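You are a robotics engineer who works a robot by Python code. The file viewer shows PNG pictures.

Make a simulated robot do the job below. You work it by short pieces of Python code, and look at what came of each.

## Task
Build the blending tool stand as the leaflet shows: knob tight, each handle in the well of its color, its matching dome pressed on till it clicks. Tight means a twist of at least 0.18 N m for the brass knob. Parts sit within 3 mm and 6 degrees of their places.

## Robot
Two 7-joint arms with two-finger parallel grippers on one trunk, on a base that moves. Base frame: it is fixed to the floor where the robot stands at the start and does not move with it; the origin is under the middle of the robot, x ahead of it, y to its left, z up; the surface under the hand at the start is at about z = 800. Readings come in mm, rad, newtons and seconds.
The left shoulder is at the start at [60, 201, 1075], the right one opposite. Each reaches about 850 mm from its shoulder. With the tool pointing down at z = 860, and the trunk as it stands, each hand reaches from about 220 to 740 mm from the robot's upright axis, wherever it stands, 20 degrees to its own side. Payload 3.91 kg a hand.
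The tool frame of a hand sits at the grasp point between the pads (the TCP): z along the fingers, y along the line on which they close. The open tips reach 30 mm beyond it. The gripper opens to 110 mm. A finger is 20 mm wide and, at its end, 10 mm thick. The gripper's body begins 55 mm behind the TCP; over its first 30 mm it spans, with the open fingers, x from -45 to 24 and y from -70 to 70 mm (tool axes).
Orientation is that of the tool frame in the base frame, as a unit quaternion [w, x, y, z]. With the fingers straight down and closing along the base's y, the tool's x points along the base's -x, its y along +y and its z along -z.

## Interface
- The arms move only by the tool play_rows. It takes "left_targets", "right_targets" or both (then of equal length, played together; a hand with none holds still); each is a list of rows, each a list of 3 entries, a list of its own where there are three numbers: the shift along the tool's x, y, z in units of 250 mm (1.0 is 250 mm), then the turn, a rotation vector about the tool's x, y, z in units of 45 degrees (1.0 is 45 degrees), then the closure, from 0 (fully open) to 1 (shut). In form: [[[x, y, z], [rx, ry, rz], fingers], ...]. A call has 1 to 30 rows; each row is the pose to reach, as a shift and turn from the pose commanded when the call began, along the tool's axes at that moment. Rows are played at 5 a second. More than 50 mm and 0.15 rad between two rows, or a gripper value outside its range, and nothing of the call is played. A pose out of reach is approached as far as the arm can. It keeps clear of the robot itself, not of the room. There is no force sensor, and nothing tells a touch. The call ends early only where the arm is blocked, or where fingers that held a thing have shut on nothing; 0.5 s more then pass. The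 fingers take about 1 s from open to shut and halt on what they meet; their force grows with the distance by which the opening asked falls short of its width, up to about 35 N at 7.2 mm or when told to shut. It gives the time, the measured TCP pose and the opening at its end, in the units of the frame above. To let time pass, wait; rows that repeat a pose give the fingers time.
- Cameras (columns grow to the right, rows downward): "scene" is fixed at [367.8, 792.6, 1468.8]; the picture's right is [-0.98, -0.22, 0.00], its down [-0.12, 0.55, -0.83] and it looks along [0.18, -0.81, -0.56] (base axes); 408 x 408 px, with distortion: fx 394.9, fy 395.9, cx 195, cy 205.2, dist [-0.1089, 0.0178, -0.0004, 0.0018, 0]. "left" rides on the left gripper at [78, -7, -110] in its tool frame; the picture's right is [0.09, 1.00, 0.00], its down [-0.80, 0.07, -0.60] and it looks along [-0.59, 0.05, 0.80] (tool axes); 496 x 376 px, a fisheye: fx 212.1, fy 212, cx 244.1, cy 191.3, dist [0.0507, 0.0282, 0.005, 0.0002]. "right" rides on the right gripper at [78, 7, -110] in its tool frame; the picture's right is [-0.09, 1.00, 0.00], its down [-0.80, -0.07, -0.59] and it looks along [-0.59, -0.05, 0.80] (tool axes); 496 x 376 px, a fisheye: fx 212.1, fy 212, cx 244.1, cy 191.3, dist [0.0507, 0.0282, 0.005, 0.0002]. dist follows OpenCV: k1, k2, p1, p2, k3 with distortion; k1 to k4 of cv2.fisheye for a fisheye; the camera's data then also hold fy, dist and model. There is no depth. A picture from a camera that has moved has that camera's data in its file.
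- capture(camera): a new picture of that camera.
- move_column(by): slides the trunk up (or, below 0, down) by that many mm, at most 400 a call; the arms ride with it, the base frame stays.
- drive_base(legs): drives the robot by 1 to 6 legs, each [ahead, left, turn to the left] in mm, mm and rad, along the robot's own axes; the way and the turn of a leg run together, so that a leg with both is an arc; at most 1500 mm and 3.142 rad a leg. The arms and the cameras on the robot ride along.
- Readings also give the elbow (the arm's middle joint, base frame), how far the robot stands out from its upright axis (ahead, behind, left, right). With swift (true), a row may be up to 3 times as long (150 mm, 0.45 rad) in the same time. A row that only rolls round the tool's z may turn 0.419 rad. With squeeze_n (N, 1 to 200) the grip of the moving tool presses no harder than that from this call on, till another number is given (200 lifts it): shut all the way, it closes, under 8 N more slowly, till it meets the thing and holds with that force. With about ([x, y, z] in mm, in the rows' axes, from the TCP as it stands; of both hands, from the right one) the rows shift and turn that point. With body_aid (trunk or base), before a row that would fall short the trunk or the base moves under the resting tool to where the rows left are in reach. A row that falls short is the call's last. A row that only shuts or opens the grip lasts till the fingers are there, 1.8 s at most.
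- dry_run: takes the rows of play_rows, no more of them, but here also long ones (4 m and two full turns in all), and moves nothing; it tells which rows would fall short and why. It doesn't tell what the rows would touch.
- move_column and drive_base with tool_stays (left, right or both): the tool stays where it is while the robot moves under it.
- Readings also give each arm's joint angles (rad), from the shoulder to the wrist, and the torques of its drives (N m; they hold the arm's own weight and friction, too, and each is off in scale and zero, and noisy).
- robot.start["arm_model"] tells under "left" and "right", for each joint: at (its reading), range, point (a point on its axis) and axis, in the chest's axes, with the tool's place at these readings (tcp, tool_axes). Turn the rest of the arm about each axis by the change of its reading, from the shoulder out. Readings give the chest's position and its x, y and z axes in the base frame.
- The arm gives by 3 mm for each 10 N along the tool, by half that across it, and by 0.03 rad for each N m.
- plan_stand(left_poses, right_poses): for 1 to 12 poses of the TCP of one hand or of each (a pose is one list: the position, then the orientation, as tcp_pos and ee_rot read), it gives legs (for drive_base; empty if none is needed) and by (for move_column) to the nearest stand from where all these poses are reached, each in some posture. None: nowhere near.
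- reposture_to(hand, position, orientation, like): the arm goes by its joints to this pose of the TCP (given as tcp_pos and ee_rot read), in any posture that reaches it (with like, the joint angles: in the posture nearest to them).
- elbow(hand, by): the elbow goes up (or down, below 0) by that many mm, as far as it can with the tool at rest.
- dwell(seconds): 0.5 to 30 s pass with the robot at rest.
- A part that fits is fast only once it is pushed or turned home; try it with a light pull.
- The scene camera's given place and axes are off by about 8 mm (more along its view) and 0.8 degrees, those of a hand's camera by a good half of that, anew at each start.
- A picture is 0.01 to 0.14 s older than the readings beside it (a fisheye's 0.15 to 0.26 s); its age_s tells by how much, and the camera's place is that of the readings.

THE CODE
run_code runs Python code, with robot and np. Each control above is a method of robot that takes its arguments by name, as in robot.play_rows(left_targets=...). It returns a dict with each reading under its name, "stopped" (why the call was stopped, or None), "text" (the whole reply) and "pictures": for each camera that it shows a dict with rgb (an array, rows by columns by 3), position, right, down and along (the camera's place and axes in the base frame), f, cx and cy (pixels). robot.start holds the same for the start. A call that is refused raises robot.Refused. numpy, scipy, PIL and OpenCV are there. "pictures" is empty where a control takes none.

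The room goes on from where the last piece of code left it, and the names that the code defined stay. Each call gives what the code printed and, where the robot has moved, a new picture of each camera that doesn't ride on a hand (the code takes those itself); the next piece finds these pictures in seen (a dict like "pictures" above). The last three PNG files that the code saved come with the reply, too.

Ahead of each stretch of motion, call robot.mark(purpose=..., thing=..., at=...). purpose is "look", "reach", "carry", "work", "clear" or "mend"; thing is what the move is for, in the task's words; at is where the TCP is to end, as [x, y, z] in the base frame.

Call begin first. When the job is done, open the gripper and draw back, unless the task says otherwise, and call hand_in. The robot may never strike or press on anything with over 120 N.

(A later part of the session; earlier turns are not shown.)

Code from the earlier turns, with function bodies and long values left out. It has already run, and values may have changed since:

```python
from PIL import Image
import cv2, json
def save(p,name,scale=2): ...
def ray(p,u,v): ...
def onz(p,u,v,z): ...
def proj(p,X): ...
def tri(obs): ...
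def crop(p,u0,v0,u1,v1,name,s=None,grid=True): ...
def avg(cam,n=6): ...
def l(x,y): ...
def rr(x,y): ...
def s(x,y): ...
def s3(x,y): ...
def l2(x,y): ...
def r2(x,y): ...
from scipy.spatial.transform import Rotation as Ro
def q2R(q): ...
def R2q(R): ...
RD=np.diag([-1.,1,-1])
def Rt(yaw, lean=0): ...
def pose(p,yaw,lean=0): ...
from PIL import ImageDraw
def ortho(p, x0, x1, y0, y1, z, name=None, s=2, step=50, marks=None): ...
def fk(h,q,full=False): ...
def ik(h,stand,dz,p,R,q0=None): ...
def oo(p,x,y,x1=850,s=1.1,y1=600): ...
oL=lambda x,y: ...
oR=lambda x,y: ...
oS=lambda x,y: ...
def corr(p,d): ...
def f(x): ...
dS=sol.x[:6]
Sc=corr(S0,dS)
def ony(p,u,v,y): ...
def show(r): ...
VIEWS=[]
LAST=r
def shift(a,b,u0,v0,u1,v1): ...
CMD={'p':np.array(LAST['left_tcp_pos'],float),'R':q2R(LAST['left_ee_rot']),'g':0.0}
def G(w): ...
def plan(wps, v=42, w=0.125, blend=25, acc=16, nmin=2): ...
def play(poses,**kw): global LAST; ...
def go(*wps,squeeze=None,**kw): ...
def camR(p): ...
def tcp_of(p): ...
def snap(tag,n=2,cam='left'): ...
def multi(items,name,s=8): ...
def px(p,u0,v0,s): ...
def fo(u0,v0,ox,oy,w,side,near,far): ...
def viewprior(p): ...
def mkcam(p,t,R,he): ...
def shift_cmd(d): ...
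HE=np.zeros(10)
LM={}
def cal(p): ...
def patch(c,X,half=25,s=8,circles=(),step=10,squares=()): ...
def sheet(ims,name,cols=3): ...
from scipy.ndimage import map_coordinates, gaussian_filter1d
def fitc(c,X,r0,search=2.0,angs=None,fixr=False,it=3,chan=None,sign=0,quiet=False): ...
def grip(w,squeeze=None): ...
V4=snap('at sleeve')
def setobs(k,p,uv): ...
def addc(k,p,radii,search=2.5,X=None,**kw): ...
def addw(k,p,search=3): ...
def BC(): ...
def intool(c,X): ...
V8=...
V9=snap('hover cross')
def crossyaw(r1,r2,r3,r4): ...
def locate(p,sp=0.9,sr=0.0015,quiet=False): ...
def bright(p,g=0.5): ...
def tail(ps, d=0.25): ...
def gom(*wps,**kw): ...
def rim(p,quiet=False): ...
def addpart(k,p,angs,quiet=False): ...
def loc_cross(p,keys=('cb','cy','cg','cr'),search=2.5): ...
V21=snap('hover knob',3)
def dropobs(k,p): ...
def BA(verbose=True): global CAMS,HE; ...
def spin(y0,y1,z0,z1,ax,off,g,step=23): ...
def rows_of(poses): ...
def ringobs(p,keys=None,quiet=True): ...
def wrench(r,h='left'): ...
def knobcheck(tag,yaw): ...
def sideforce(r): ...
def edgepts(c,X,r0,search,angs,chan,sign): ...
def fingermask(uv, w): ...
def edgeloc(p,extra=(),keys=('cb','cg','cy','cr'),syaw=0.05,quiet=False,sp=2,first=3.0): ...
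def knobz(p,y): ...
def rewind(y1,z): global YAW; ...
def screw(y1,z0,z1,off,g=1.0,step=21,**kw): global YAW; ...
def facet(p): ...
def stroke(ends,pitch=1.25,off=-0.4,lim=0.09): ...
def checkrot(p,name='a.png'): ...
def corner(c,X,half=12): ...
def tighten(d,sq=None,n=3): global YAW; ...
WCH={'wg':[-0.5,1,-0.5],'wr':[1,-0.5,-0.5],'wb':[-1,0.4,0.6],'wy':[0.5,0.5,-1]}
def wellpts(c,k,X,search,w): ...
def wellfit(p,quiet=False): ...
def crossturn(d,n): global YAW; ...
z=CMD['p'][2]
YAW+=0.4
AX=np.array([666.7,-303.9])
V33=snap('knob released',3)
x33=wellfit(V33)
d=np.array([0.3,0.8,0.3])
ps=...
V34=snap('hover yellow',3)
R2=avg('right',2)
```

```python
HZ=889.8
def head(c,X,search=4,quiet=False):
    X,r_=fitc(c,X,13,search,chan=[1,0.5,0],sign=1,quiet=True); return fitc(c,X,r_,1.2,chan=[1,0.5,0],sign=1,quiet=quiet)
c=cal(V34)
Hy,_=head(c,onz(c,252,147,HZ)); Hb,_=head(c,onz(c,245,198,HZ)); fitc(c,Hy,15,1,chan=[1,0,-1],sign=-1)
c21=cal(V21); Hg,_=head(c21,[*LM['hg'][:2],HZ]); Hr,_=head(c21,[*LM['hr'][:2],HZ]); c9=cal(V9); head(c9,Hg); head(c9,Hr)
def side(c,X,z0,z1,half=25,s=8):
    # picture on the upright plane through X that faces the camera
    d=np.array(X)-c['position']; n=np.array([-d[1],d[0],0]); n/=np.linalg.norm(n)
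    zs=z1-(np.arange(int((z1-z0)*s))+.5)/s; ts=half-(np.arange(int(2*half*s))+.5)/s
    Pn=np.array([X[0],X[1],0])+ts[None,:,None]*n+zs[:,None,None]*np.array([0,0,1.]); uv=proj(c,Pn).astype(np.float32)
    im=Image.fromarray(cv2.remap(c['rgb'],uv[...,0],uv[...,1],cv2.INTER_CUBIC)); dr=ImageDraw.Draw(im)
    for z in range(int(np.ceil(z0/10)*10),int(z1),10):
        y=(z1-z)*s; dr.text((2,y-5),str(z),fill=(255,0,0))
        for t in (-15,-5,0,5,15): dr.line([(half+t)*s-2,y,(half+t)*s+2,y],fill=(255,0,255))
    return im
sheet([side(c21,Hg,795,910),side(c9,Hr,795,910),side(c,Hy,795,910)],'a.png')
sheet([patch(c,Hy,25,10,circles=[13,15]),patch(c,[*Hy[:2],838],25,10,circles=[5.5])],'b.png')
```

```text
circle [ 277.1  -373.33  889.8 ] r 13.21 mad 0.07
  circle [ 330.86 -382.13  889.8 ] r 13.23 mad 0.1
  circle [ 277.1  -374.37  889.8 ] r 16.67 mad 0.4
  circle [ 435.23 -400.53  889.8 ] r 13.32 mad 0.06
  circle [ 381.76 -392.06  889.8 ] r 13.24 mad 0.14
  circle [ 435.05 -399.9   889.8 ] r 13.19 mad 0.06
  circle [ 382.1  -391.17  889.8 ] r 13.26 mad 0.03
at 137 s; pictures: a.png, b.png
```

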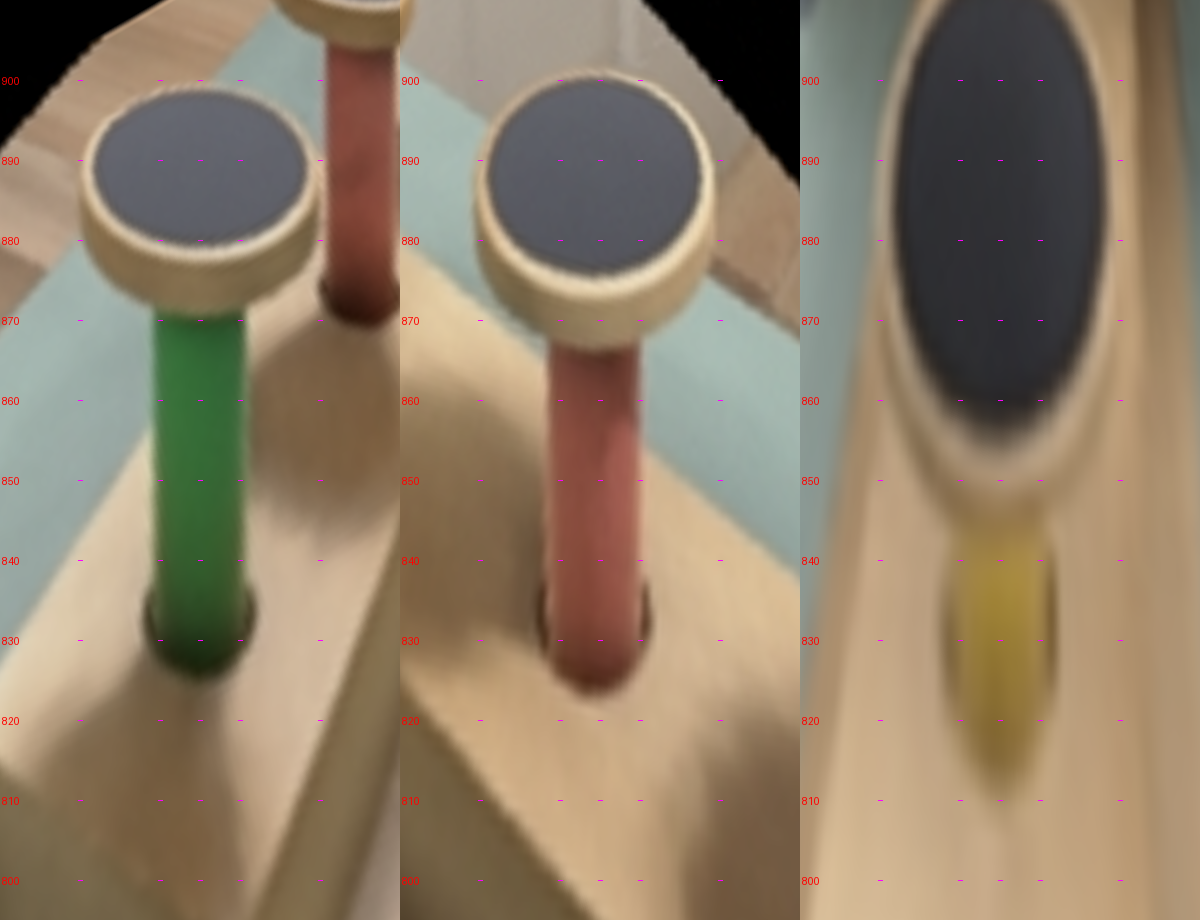

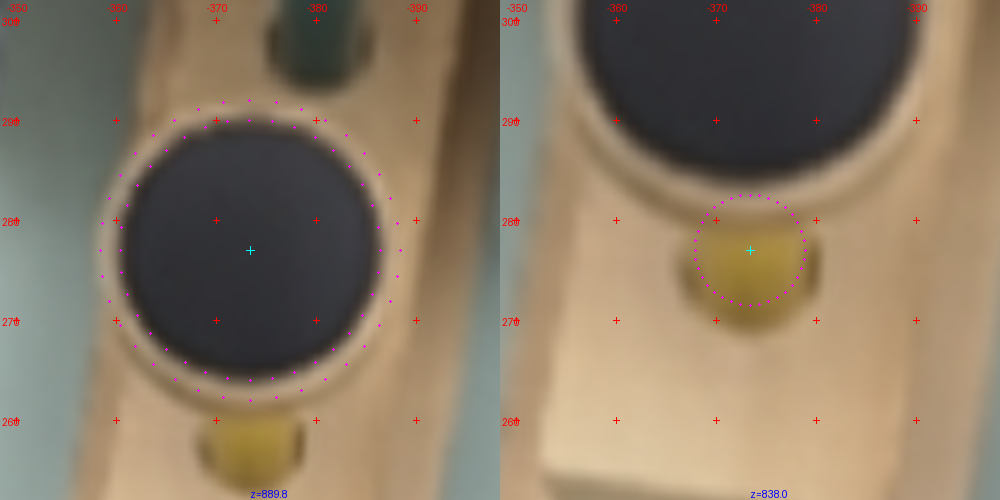

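```python
xy=CMD['p'][:2]+Hy[:2]-cal(V34)['t'][:2]
go(([*xy,906.8],None,G(40)),v=16,acc=9)
grip(0,squeeze=14)
V35=snap('yellow held',3); c=cal(V35); X,r_=head(c,Hy); print(intool(c,X))
robot.mark(purpose='carry',thing='yellow handle into the yellow well',at=[716,-311,928])
gom(([*xy,1012],None,None),v=28,acc=9)
V36=snap('yellow lifted',3); crop(V36,200,90,300,210,'a.png',8); R3=avg('right',3); S5=avg('scene',3); crop(R3,340,70,440,160,'b.png'); crop(S5,270,100,330,190,'c.png')
```

```text
t 139.0 stop None pos [276.7, -373.1, 909.4] w 39.4 q [-0.757, 0.944, -0.222, 1.845, -0.197, 0.579, 1.482] tq [-4.99, -14.91, 1.28, -3.97, -0.06, -0.02, 0.02] chest [47.4, -73.1, 1125.1]
   euler zyx [-8.6   0.03  0.34]
   err [-0.8 -0.1  2.6]
t 140.0 stop None pos [277.8, -374.4, 908.3] w 28.5 q [-0.756, 0.942, -0.222, 1.843, -0.197, 0.579, 1.48] tq [-3.96, -14.1, 1.32, -3.51, -0.08, 0.1, -0.02] chest [47.3, -73.1, 1125.2]
   euler zyx [-8.6   0.12  0.11]
   err [ 0.3 -1.4  1.5]
  snap yellow held 54 camtcp-cmd [ 1.9 -2.5  2. ] [ 0.15 -0.09  0.05]
  circle [ 275.73 -373.25  889.8 ] r 13.17 mad 0.07
[ 2.06373595 -0.00238026 17.50279654]
t 141.8 stop None pos [278.3, -373.8, 1012.6] w 28.5 q [-0.822, 0.707, -0.223, 1.806, -0.182, 0.862, 1.464] tq [-4.73, -12.43, 1.55, -5.67, -0.04, 0.01, 0.05] chest [47.4, -73.0, 1125.1]
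   euler zyx [-8.6   0.13  0.22]
   err [ 0.8 -0.8  0.6]
  snap yellow lifted 55 camtcp-cmd [ 2.6 -0.9  1.1] [ 0.11  0.01 -0.01]
at 142 s; pictures: scene, a.png, b.png, c.png
```

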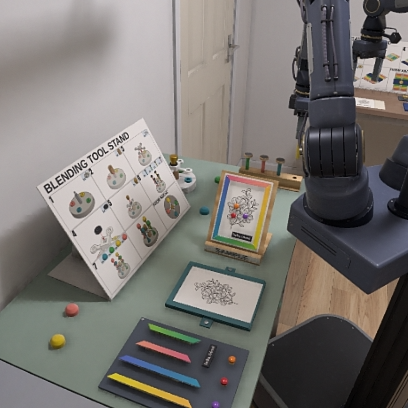

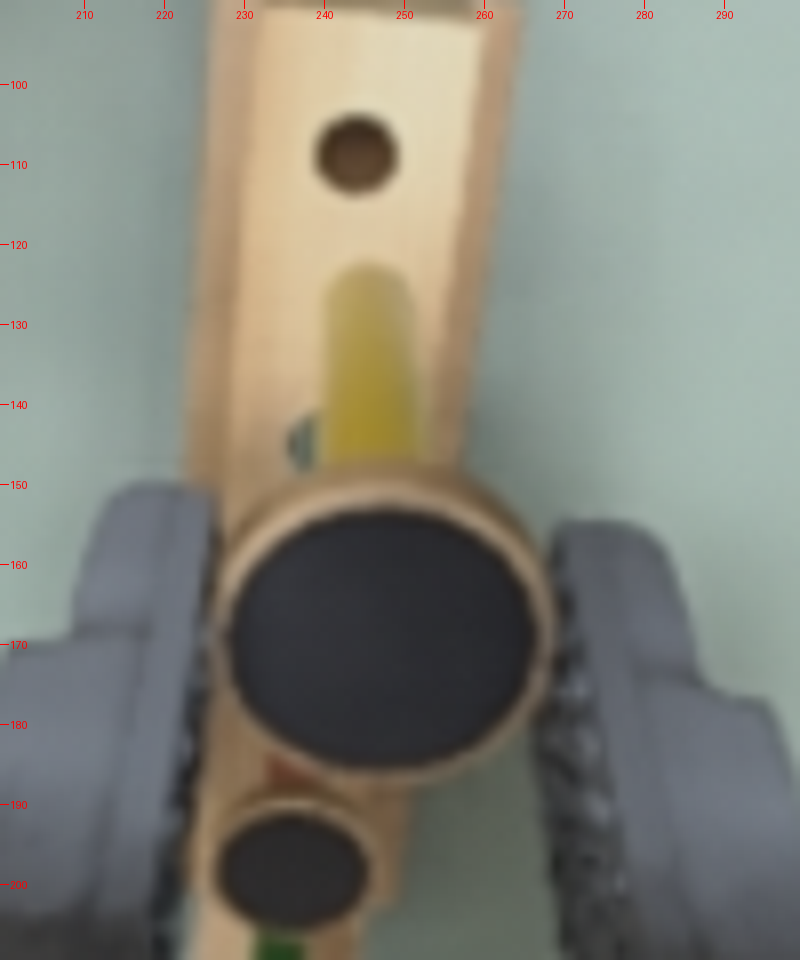

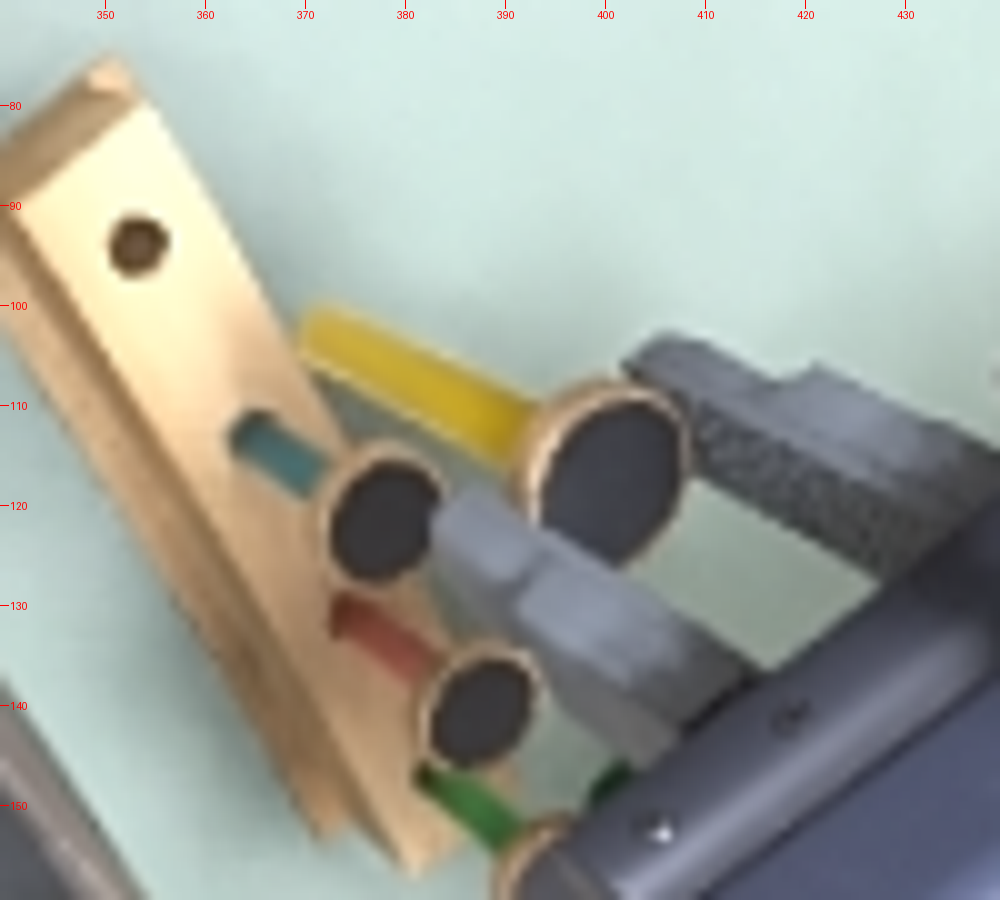

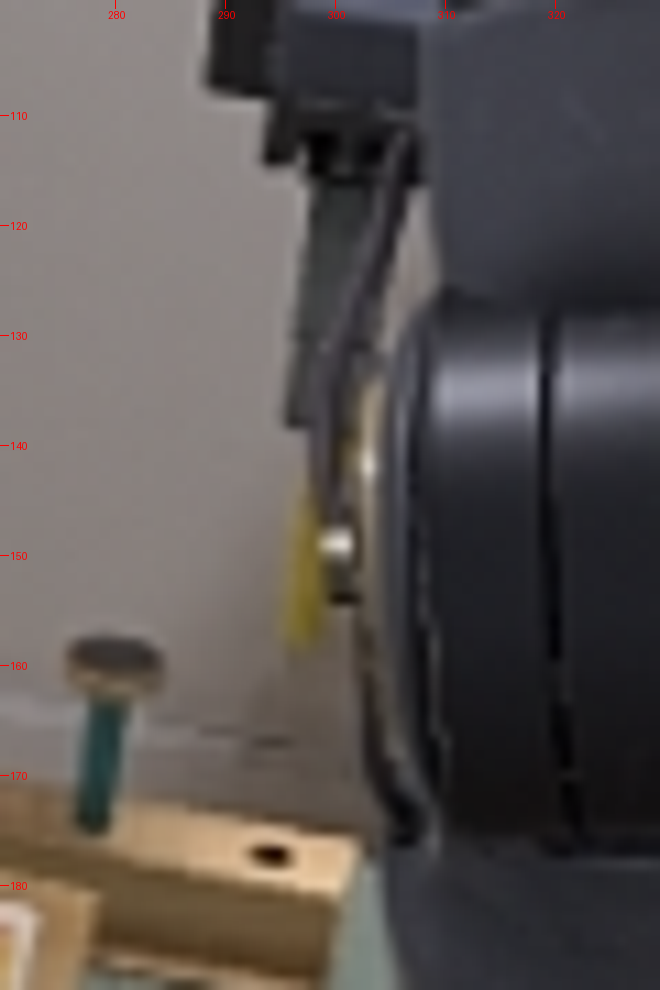

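```python
c=cal(V36); X,r_=head(c,c['t']+c['R']@np.array([2.06,0,17.5])); hh=intool(c,X); print('head',hh,X)
for L in [76,80,84,88]:
    T=onz(c,245.4,122.2,X[2]-L); print(L,intool(c,T)-[5.85,0,0])
hole=onz(c,200+356/8-.5,90+154/8-.5,832); print('hole',hole)
ds=np.array([294.0,177.3])-proj(Sc,hole); print(ds,np.array([279.8,158.8])-proj(Sc,Hb))
dr=np.array([353.3,94.1])-proj(R3,hole); print(dr,np.array([377.7,121.5])-proj(R3,Hb),np.array([400.5,117.7])-proj(R3,X))
for L in [76,80,84,88]:
    T=X-[0,0,L]; d=(R3['position']-T)*[1,1,0]; d/=np.linalg.norm(d)
    print(L,proj(Sc,T+[0,5.8,0])+ds,proj(R3,T+5.8*d)+dr)
sheet([side(c,X,880,1010,25,7),side(R3,X,820,1010,25,5),side(corr(S5,dS),X,820,1010,25,5)],'a.png')
```

```text
circle [ 275.94 -372.95  994.74] r 13.14 mad 0.07
head [ 2.01533923 -0.01193901 17.49995134] [ 275.94097324 -372.94779593  994.74050087]
76 [ 5.38063229 -2.12445199 93.50349175]
80 [ 4.10519918 -2.00630873 97.50276921]
84 [  2.82976607  -1.88816548 101.50204666]
88 [  1.55433296  -1.77002223 105.50132411]
hole [ 274.79640164 -375.76243379  832.        ]
[0.99406234 0.02382643] [ 1.76967103 -0.19817093]
[ 3.15886489 -2.50607974] [ 1.29399598 -2.76347484] [ 3.03951819 -3.15580436]
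76 [297.41643631 154.7378707 ] [373.02807079 102.98159509]
80 [297.238622   155.87375066] [371.91538293 102.39298769]
84 [297.06123735 157.00587159] [370.82019457 101.8159773 ]
88 [296.88428202 158.13424594] [369.74214215 101.25025995]
at 142 s; pictures: a.png
```

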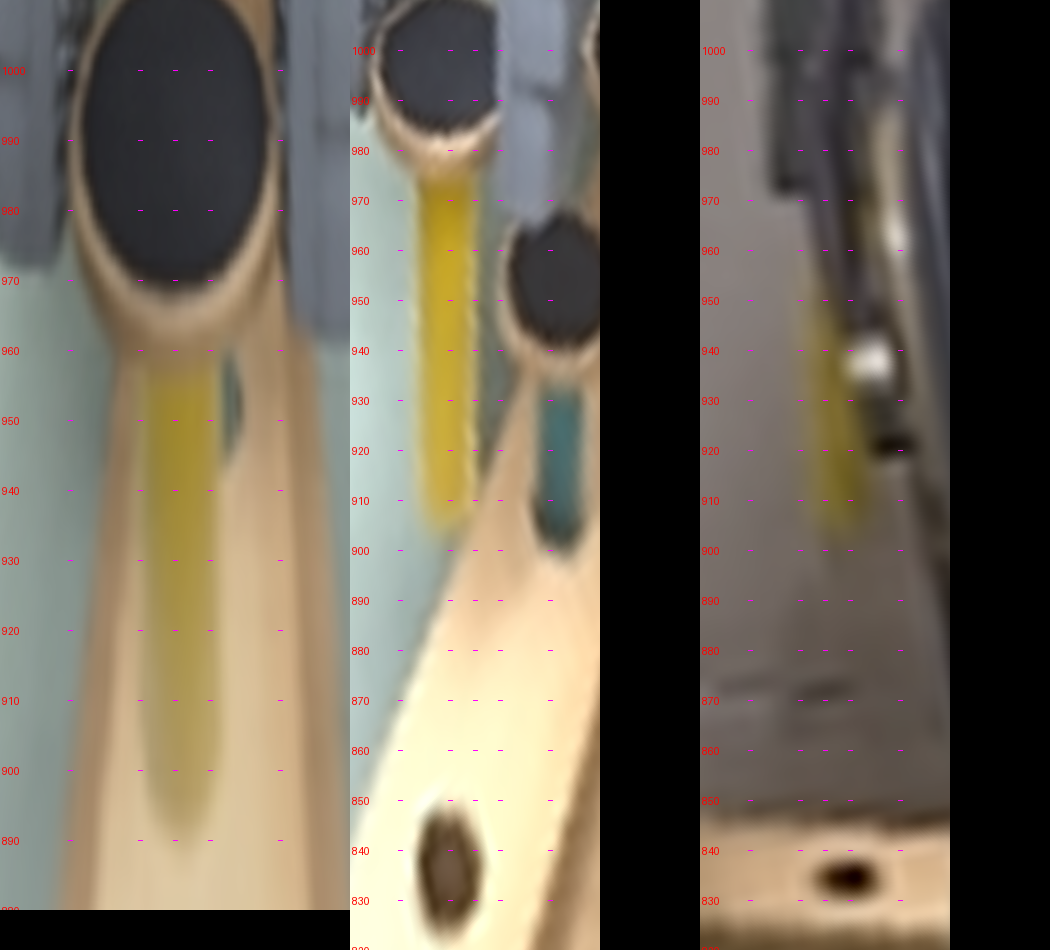

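```python
HL=87.3
# update the rings' places: cross relative to the wells, as last measured
def setcross(x):
    B=BC(); Rz=Ro.from_euler('z',-x[2])
    for k in ['cb','cg','cy','cr']: LM[k]=B+Rz.apply(LM[k]-B-np.array([x[0],x[1],0]))
setcross(x33-np.array([0.0,-0.05,np.radians(-0.05)]))
for k in 'bgyr': print(k,(LM['c'+k]-LM['w'+k]).round(2))
tip=np.array([1.9,-0.9,17.5+HL]); Rg=Rt(-8.7)
tgt=LM['cy']+[0,0,3.0]-Rg@tip
ps=tail(plan([([400,-365,1032],None,None),([tgt[0],tgt[1]-2,1032],Rg,None),([tgt[0],tgt[1],1000],Rg,None),(tgt-[0.3,0.8,0.3],Rg,None)],blend=22,acc=13))
print(robot.dry_run(left_targets=rows_of(ps+[(tgt-[0,0,48],Rg,1)]))['text'])
play(ps)
V37=snap('yellow over ring',4); crop(V37,150,0,350,200,'a.png',5)
```

```text
b [-0.66 -0.4  34.83]
g [-0.34 -0.21 34.88]
y [-0.54  0.02 34.87]
r [-0.78 -0.13 34.84]
every row is in reach
t 146.2 stop None pos [718.1, -312.1, 972.5] w 28.5 q [0.087, 0.974, -0.267, 0.913, -0.131, 1.19, 0.508] tq [-9.14, -19.77, 0.94, -6.52, -0.13, -0.08, 0.04] chest [47.2, -71.5, 1123.8]
   euler zyx [-8.6   0.12  0.11]
   err [ 0.5 -1.3 -0.2]
  snap yellow over ring 56 camtcp-cmd [ 2.6 -1.3 -0.2] [ 0.07 -0.06  0.04]
at 146 s; pictures: scene, a.png
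```

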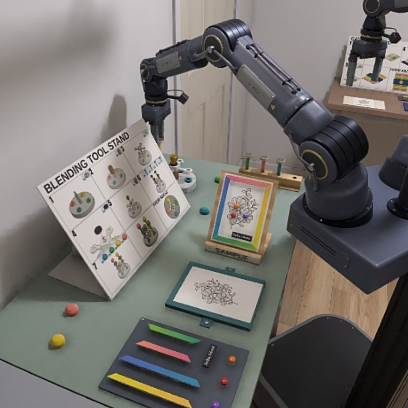

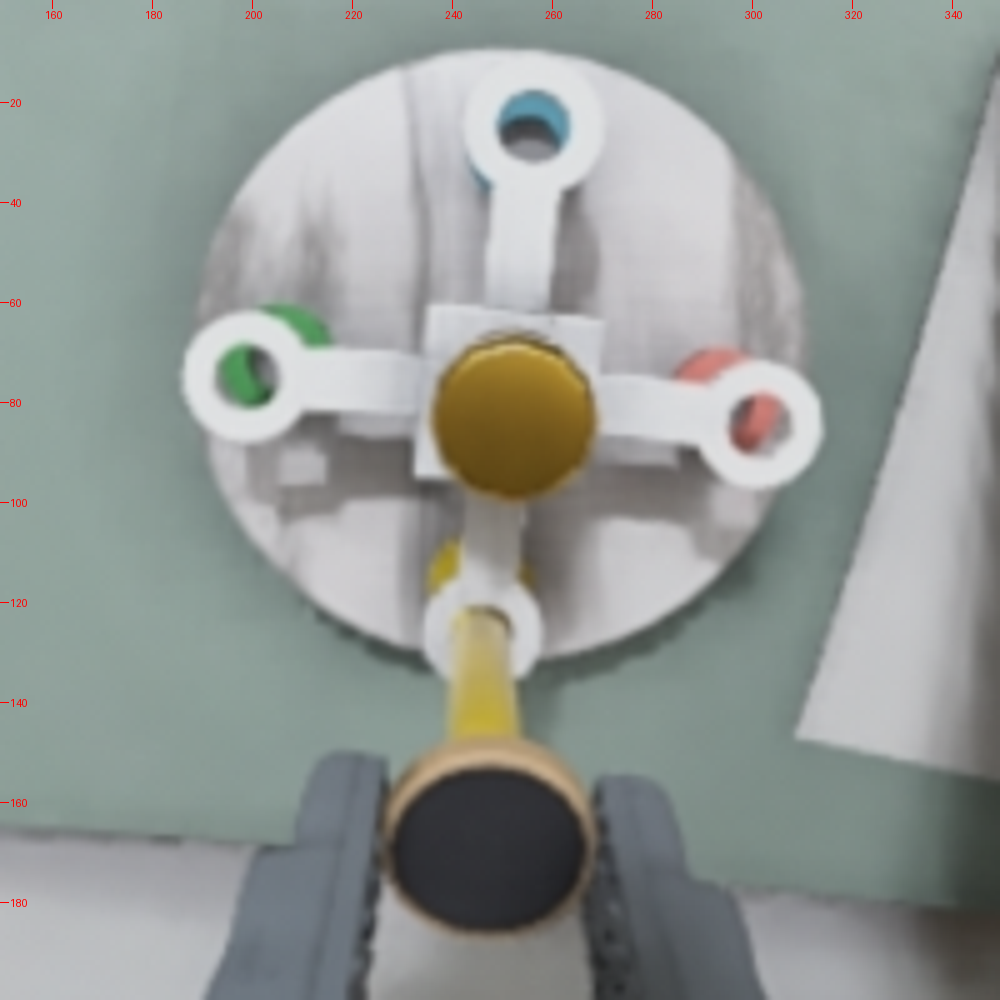

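```python
def toolcam(p): return mkcam(p,np.zeros(3),RD,HE)
def shaftfit(p,chan,hz=17.5,show_=None):
    # works in the hand's frame turned upright (x away from the camera, y left, z up); returns head and tip in tool axes
    c=toolcam(p); X,r_=head(c,[-1.5,0,-hz],quiet=True); img=c['rgb'].astype(float)@np.array(chan,float); ys=[]; zs=np.arange(-hz-42,-hz-HL+3,-2.0)
    for z in zs:
        t=np.linspace(-10,10,201); uv=proj(c,np.stack([np.full_like(t,X[0]),t,np.full_like(t,z)],1)); g=gaussian_filter1d(map_coordinates(img,[uv[:,1],uv[:,0]],order=3),3,order=1)
        ys.append((t[g[:80].argmax()],t[120+g[120:].argmin()]))
    ys=np.array(ys); mid=ys.mean(1); sl=np.median((mid-X[1])/(zs+hz)); ty=X[1]-sl*HL
    T,_=fitc(c,[X[0],ty,-hz-HL],5.75,3,angs=np.arange(105,256,6),chan=chan,sign=-1,fixr=True,quiet=True)
    print('  head',(RD@X).round(2),'r',round(r_,2),'width',np.median(ys[:,1]-ys[:,0]).round(2),'tip y',round(ty,2),'tip circle',(RD@T).round(2))
    return RD@X,RD@np.array([T[0],ty,T[2]])
YCH=[0.3,0.7,-1]
shaftfit(V36,[-0.6,1,-0.4]); hh,tp=shaftfit(V37,YCH)
c=edgeloc(V37,syaw=0.006); T=c['t']+c['R']@tip; print('tip-ring',T-LM['cy'])
sheet([patch(c,LM['cy'],16,14,circles=[6.45,12.5]),patch(c,T,16,14,circles=[5.75]),patch(toolcam(V36),RD@tip,16,14,circles=[5.75])],'a.png')
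S6=avg('scene',3); crop(S6,140,115,200,190,'b.png',10)
```

```text
head [ 2.03 -0.01 17.5 ] r 13.13 width 11.0 tip y -0.69 tip circle [  1.65  -1.31 104.8 ]
  head [ 1.98 -0.03 17.5 ] r 13.18 width 11.0 tip y -0.96 tip circle [  3.78  -1.09 104.8 ]
  edgeloc yellow over ring [ 718.1  -310.46  972.7 ] t-cmd [ 0.51  0.35 -0.04] rot [ 0.   -0.01  0.15] n 296 mad 0.15
tip-ring [ 0.2042944  -0.36296664  2.65511033]
at 146 s; pictures: a.png, b.png
```

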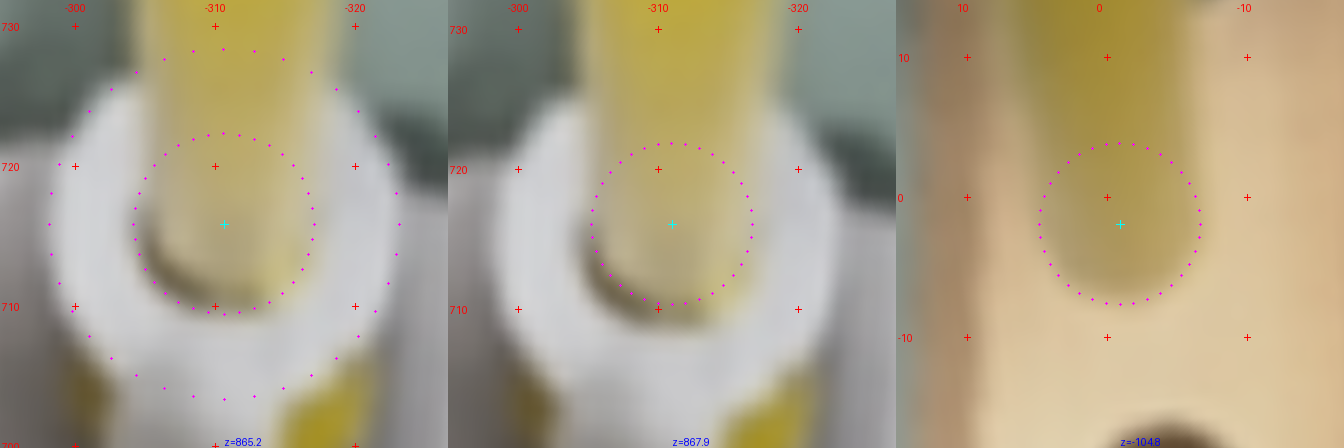

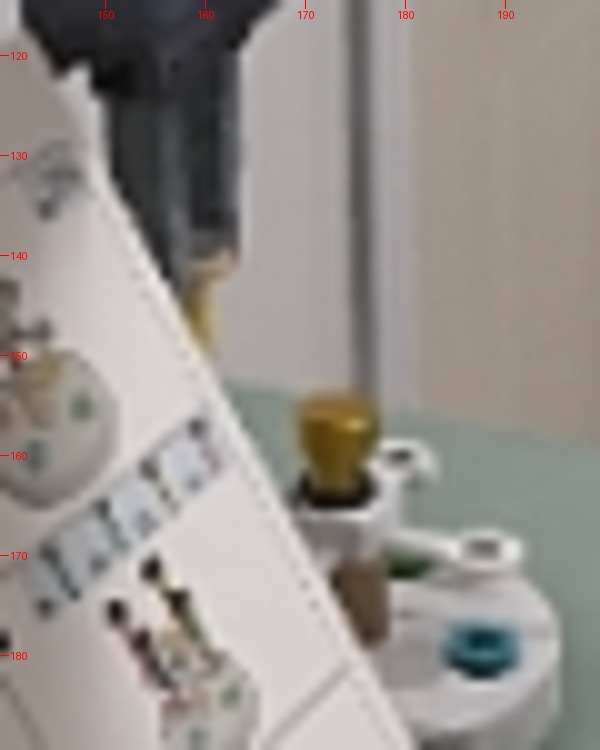

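```python
def zerr(p): return (p['read']['left_tcp_pos'][2]+tcp_of(p)[0][2])/2-p['cmd']['p'][2]
def insert(k,dxy,tip,chan,name):
    R_=CMD['R']; xy=CMD['p'][:2]+dxy; z0=CMD['p'][2]; off=cal(VIEWS[-1])['t'][2]-z0
    zin=859+tip[2]-off
    play([(np.r_[xy,z],R_,1.0) for z in [z0-1,z0-3.5,z0-6.5,zin+0.3,zin]])
    p=snap(name+' in ring',3); p['contact']=True; c=edgeloc(p,syaw=0.006); h,r_=head(toolcam(p),RD@hh,2,True); print('  head shift',(RD@h-hh).round(2),'zerr',round(zerr(p),1),'side',sideforce(LAST).round(1))
    if zerr(p)>2.5 or c['t'][2]-zin-off>1.5 or np.linalg.norm(RD@h-hh)>0.6: print('CHECK'); return False
    e=(c['t']+c['R']@tip-LM['w'+k])[:2]; print('  tip-well',e.round(2))
    xy=xy-np.clip(e*0.7,-0.8,0.8); zs=822.3+tip[2]-off
    play([(np.r_[xy,z],R_,1.0) for z in [zin-5,zin-13,zin-21,zs+10,zs+7,zs+4,zs+1,zs-0.3,zs-0.5]])
    p=snap(name+' in well',3); p['contact']=True; c=edgeloc(p,syaw=0.006); h,r_=head(toolcam(p),RD@hh,3,True); print('  head shift',(RD@h-hh).round(2),r_,'zerr',round(zerr(p),1),'side',sideforce(LAST).round(1),'head top',(c['t']+c['R']@(RD@h)).round(1))
    return True
insert('y',np.array([-0.1,0.35]),tip,YCH,'yellow'); crop(VIEWS[-1],150,0,350,200,'a.png',5)
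```

```text
t 147.5 stop None pos [716.7, -310.8, 964.9] w 28.5 q [0.091, 0.981, -0.267, 0.93, -0.131, 1.166, 0.51] tq [-9.09, -19.79, 1.14, -6.48, -0.16, 0.11, 0.04] chest [47.2, -71.5, 1123.8]
   euler zyx [-8.6   0.01  0.11]
   err [-0.8 -0.3  1.1]
  snap yellow in ring 57 camtcp-cmd [ 0.5 -0.3 -0.4] [ 0.   -0.04  0.08]
  edgeloc yellow in ring [ 717.1  -309.27  963.92] t-cmd [-0.38  1.19  0.08] rot [0.01 0.   0.1 ] n 304 mad 0.17
  head shift [ 0.05 -0.02  0.  ] zerr 0.3 side [-0.2  0.7]
  tip-well [-1.28  0.87]
t 149.4 stop None pos [718.2, -311.7, 930.9] w 28.5 q [0.112, 1.038, -0.267, 0.927, -0.127, 1.108, 0.51] tq [-7.4, -15.92, 1.31, -5.07, 0.15, 0.0, -0.05] chest [46.7, -71.2, 1123.9]
   euler zyx [-8.6  -0.23  0.02]
   err [-0.1 -0.6  4.3]
  snap yellow in well 58 camtcp-cmd [ 0.5 -0.7  3.8] [ 0.18 -0.21  0.02]
  edgeloc yellow in well [ 718.06 -310.87  930.59] t-cmd [-0.22  0.2   3.94] rot [0.02 0.01 0.11] n 305 mad 0.13
  head shift [0.04 0.01 0.  ] 13.156864074192395 zerr 4.0 side [-0.7 -0.8] head top [ 716.1 -310.6  913.1]
at 149 s; pictures: scene, a.png
```

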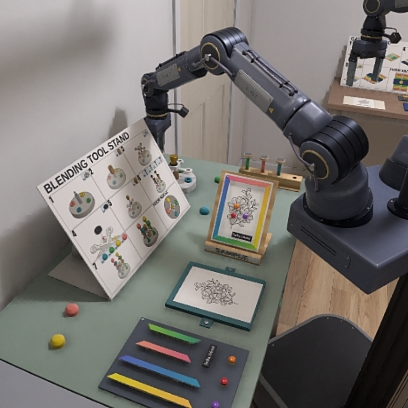

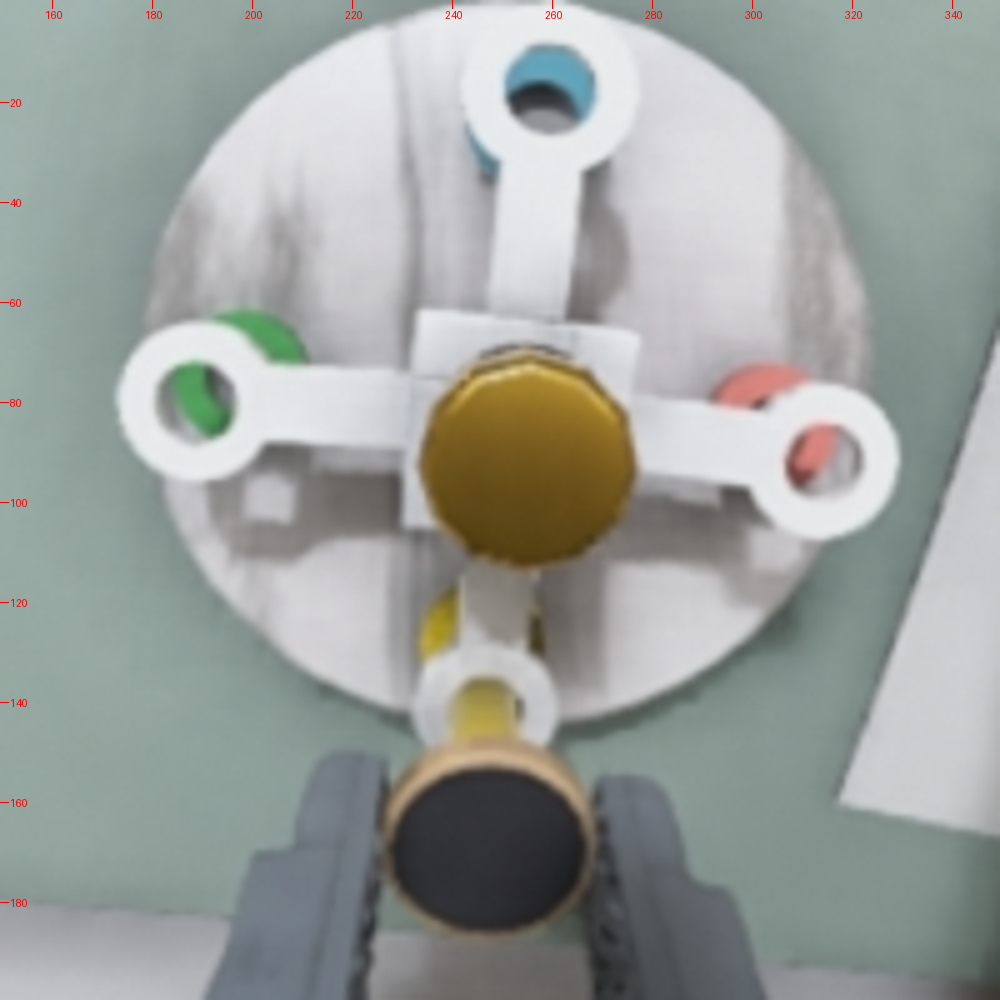

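```python
for p,k in [(V21,'wr'),(V4,'wy'),(V8,'wr'),(V8,'wg')]:
    c=cal(p); a0=np.degrees(np.arctan2(*(c['position']-LM[k])[[1,0]])); X0,_=fitc(c,LM[k],6.5,1.5,quiet=True)
    X,_=fitc(c,[*X0[:2],824],12.47,3,angs=a0+np.arange(-50,51,4),chan=WCH[k],sign=-1,fixr=True,quiet=True)
    o=c['position']; d=X-o; kk=((X0-o)[:2]@d[:2])/(d[:2]@d[:2]); print(p['tag'],k,'foot z',(o+kk*d)[2].round(1))
R4=avg('right',3); crop(R4,410,140,480,215,'a.png',12)
```

```text
hover knob wr foot z 823.9
at sleeve wy foot z 823.9
sleeve down wr foot z 823.7
sleeve down wg foot z 824.2
at 149 s; pictures: a.png
```

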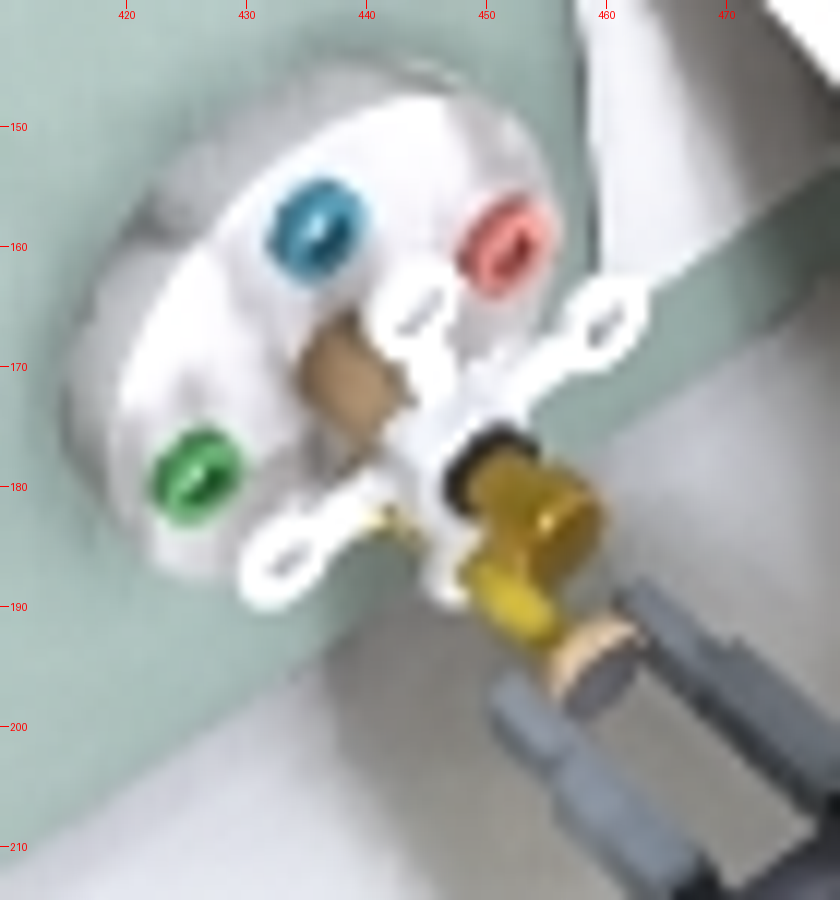

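```python
HL=89.0; WH=6.4
def release_to(name,nxt,X,yaw,zup=985,w=42):
    robot.mark(purpose='clear',thing=name,at=[*CMD['p'][:2],zup])
    play([(CMD['p']+[0,0,1.0],CMD['R'],G(w))]*2)
    if LAST['left_gripper_width']<35: grip(w)
    robot.mark(purpose='reach',thing=nxt,at=[X[0],X[1],907])
    ps=tail(plan([([*CMD['p'][:2],zup],None,None),([X[0]+40,X[1]+10,zup-5],Rt(yaw),G(44)),([X[0],X[1],940],Rt(yaw),G(44))],blend=22))
    t=robot.dry_run(left_targets=rows_of(ps))['text']; assert t.startswith('every'),t
    play(ps)
    p=snap('hover '+nxt,3); c=cal(p); H,_=head(c,X); return p,H
V40,H=release_to('yellow handle in its well','red handle',Hr,36)
save(V40,'a.png',2)
```

```text
t 150.3 stop None pos [718.0, -310.6, 927.9] w 41.7 q [0.112, 1.04, -0.267, 0.93, -0.127, 1.103, 0.51] tq [-8.8, -20.38, 1.31, -6.13, -0.03, -0.09, -0.05] chest [47.1, -71.4, 1123.8]
   euler zyx [-8.6  -0.11  0.12]
   err [-0.3  0.5  0.3]
t 154.1 stop None pos [381.0, -391.7, 941.9] w 44.6 q [-0.686, 0.908, -0.431, 1.684, 0.014, 0.731, 1.848] tq [-5.84, -15.14, 0.68, -5.28, -0.1, 0.02, -0.01] chest [47.1, -73.3, 1124.9]
   euler zyx [36.   -0.07 -0.14]
   err [-0.8  0.4  1.9]
  snap hover red handle 59 camtcp-cmd [ 0.5 -2.  -0.2] [-0.08 -0.06 -0.22]
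  circle [ 384.28 -391.31  889.8 ] r 13.32 mad 0.1
at 154 s; pictures: scene, a.png
```

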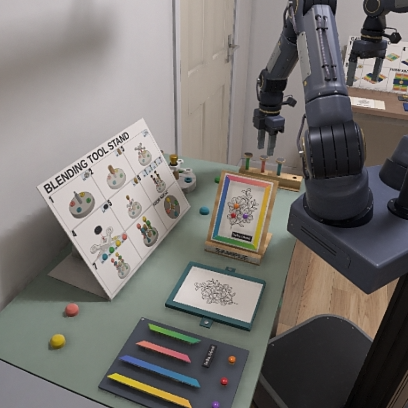

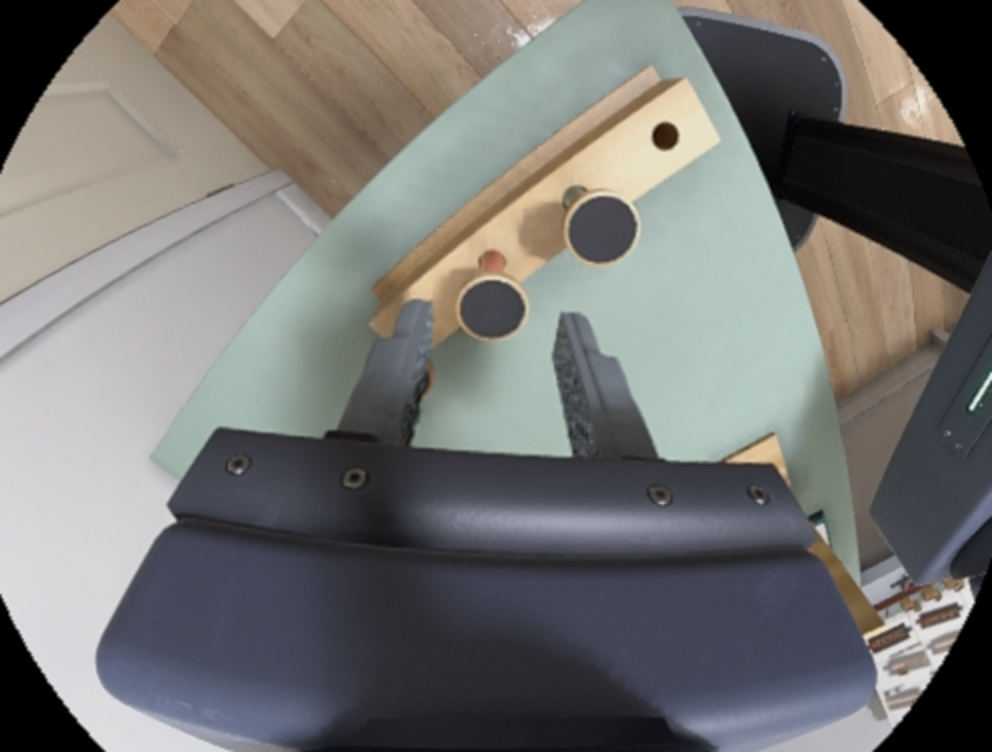

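```python
def fetch(p,H,k,name,yaw,via,dxy=(0,0)):
    global hh,tip
    xy=CMD['p'][:2]+H[:2]-cal(p)['t'][:2]+dxy
    go(([*xy,906.8],None,G(39)),v=14,acc=9)
    grip(0,squeeze=14); assert 27<LAST['left_gripper_width']<31
    q=snap(name+' held',3); c=cal(q); X,r_=head(c,H); hh=intool(c,X); print('  head',hh)
    tip=hh+[0,-0.5,HL]; Rg=Rt(yaw); tgt=LM['c'+k]+[0,0,3.0]-Rg@tip
    robot.mark(purpose='carry',thing=name+' handle into the '+name+' well',at=[tgt[0],tgt[1],930.5])
    ps=tail(plan([([*xy,960],None,None),([xy[0],xy[1],1030],None,None),([*via,1038],Rg,None),([tgt[0],tgt[1],1034],Rg,None),([tgt[0],tgt[1],1000],Rg,None),(tgt-[0.1,0.6,0.0],Rg,None)],blend=18,acc=10,v=38,w=0.13))
    t=robot.dry_run(left_targets=rows_of(ps+[(tgt-[0,0,48],Rg,1)]))['text']; assert t.startswith('every'),t
    play(ps)
    q=snap(name+' over ring',4); c=edgeloc(q,syaw=0.006); crop(q,150,0,350,200,'a.png',5); return q
RCH=[1,-0.7,-0.3]
V41=fetch(V40,H,'r','red',81.3,(610,-280),(-0.7,0))
hh,tp=shaftfit(V41,RCH,hh[2]); c=cal(V41); T=c['t']+c['R']@tp; print('tip-ring',T-LM['cr'])
sheet([patch(c,LM['cr'],16,14,circles=[6.45,12.5]),patch(c,T,16,14,circles=[5.75])],'b.png'); save(V41,'c.png',2)
```

```text
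t 155.4 stop None pos [384.3, -392.3, 908.4] w 40.0 q [-0.648, 0.979, -0.417, 1.679, 0.026, 0.663, 1.831] tq [-6.15, -14.81, 0.69, -4.66, -0.01, -0.1, -0.03] chest [47.1, -73.3, 1124.9]
   euler zyx [35.89 -0.18  0.18]
   err [ 0.7 -1.2  1.6]
t 156.7 stop None pos [384.0, -391.7, 907.4] w 28.7 q [-0.649, 0.979, -0.417, 1.682, 0.026, 0.658, 1.833] tq [-6.26, -14.85, 0.6, -4.89, -0.06, -0.02, -0.01] chest [47.1, -73.3, 1124.9]
   euler zyx [35.89 -0.14  0.07]
   err [ 0.4 -0.6  0.6]
  snap red held 60 camtcp-cmd [ 1.4 -2.2  0.5] [ 0.09 -0.15 -0.3 ]
  circle [ 383.47 -391.8   889.8 ] r 13.55 mad 0.13
  head [ 0.5422766  -0.03132296 17.16163027]
t 161.5 stop None pos [672.1, -254.4, 974.1] w 28.7 q [-0.147, 0.843, -0.675, 1.311, 0.18, 1.004, 1.862] tq [-8.25, -16.56, -0.3, -5.63, -0.1, -0.08, -0.01] chest [47.5, -71.7, 1125.3]
   euler zyx [81.4  -0.07  0.09]
   err [-1.1 -0.6 -0.3]
  snap red over ring 61 camtcp-cmd [ 0.6 -0.8 -0.2] [ 0.01  0.09 -0.01]
  edgeloc red over ring [ 672.73 -254.24  974.57] t-cmd [-0.49 -0.47  0.2 ] rot [-0.01 -0.05  0.11] n 236 mad 0.18
  head [ 0.68 -0.1  17.16] r 13.44 width 12.2 tip y 1.84 tip circle [  1.09  -1.44 106.16]
tip-ring [-2.99499436 -1.22141297  3.20430931]
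at 161 s; pictures: scene, a.png, b.png, c.png
```

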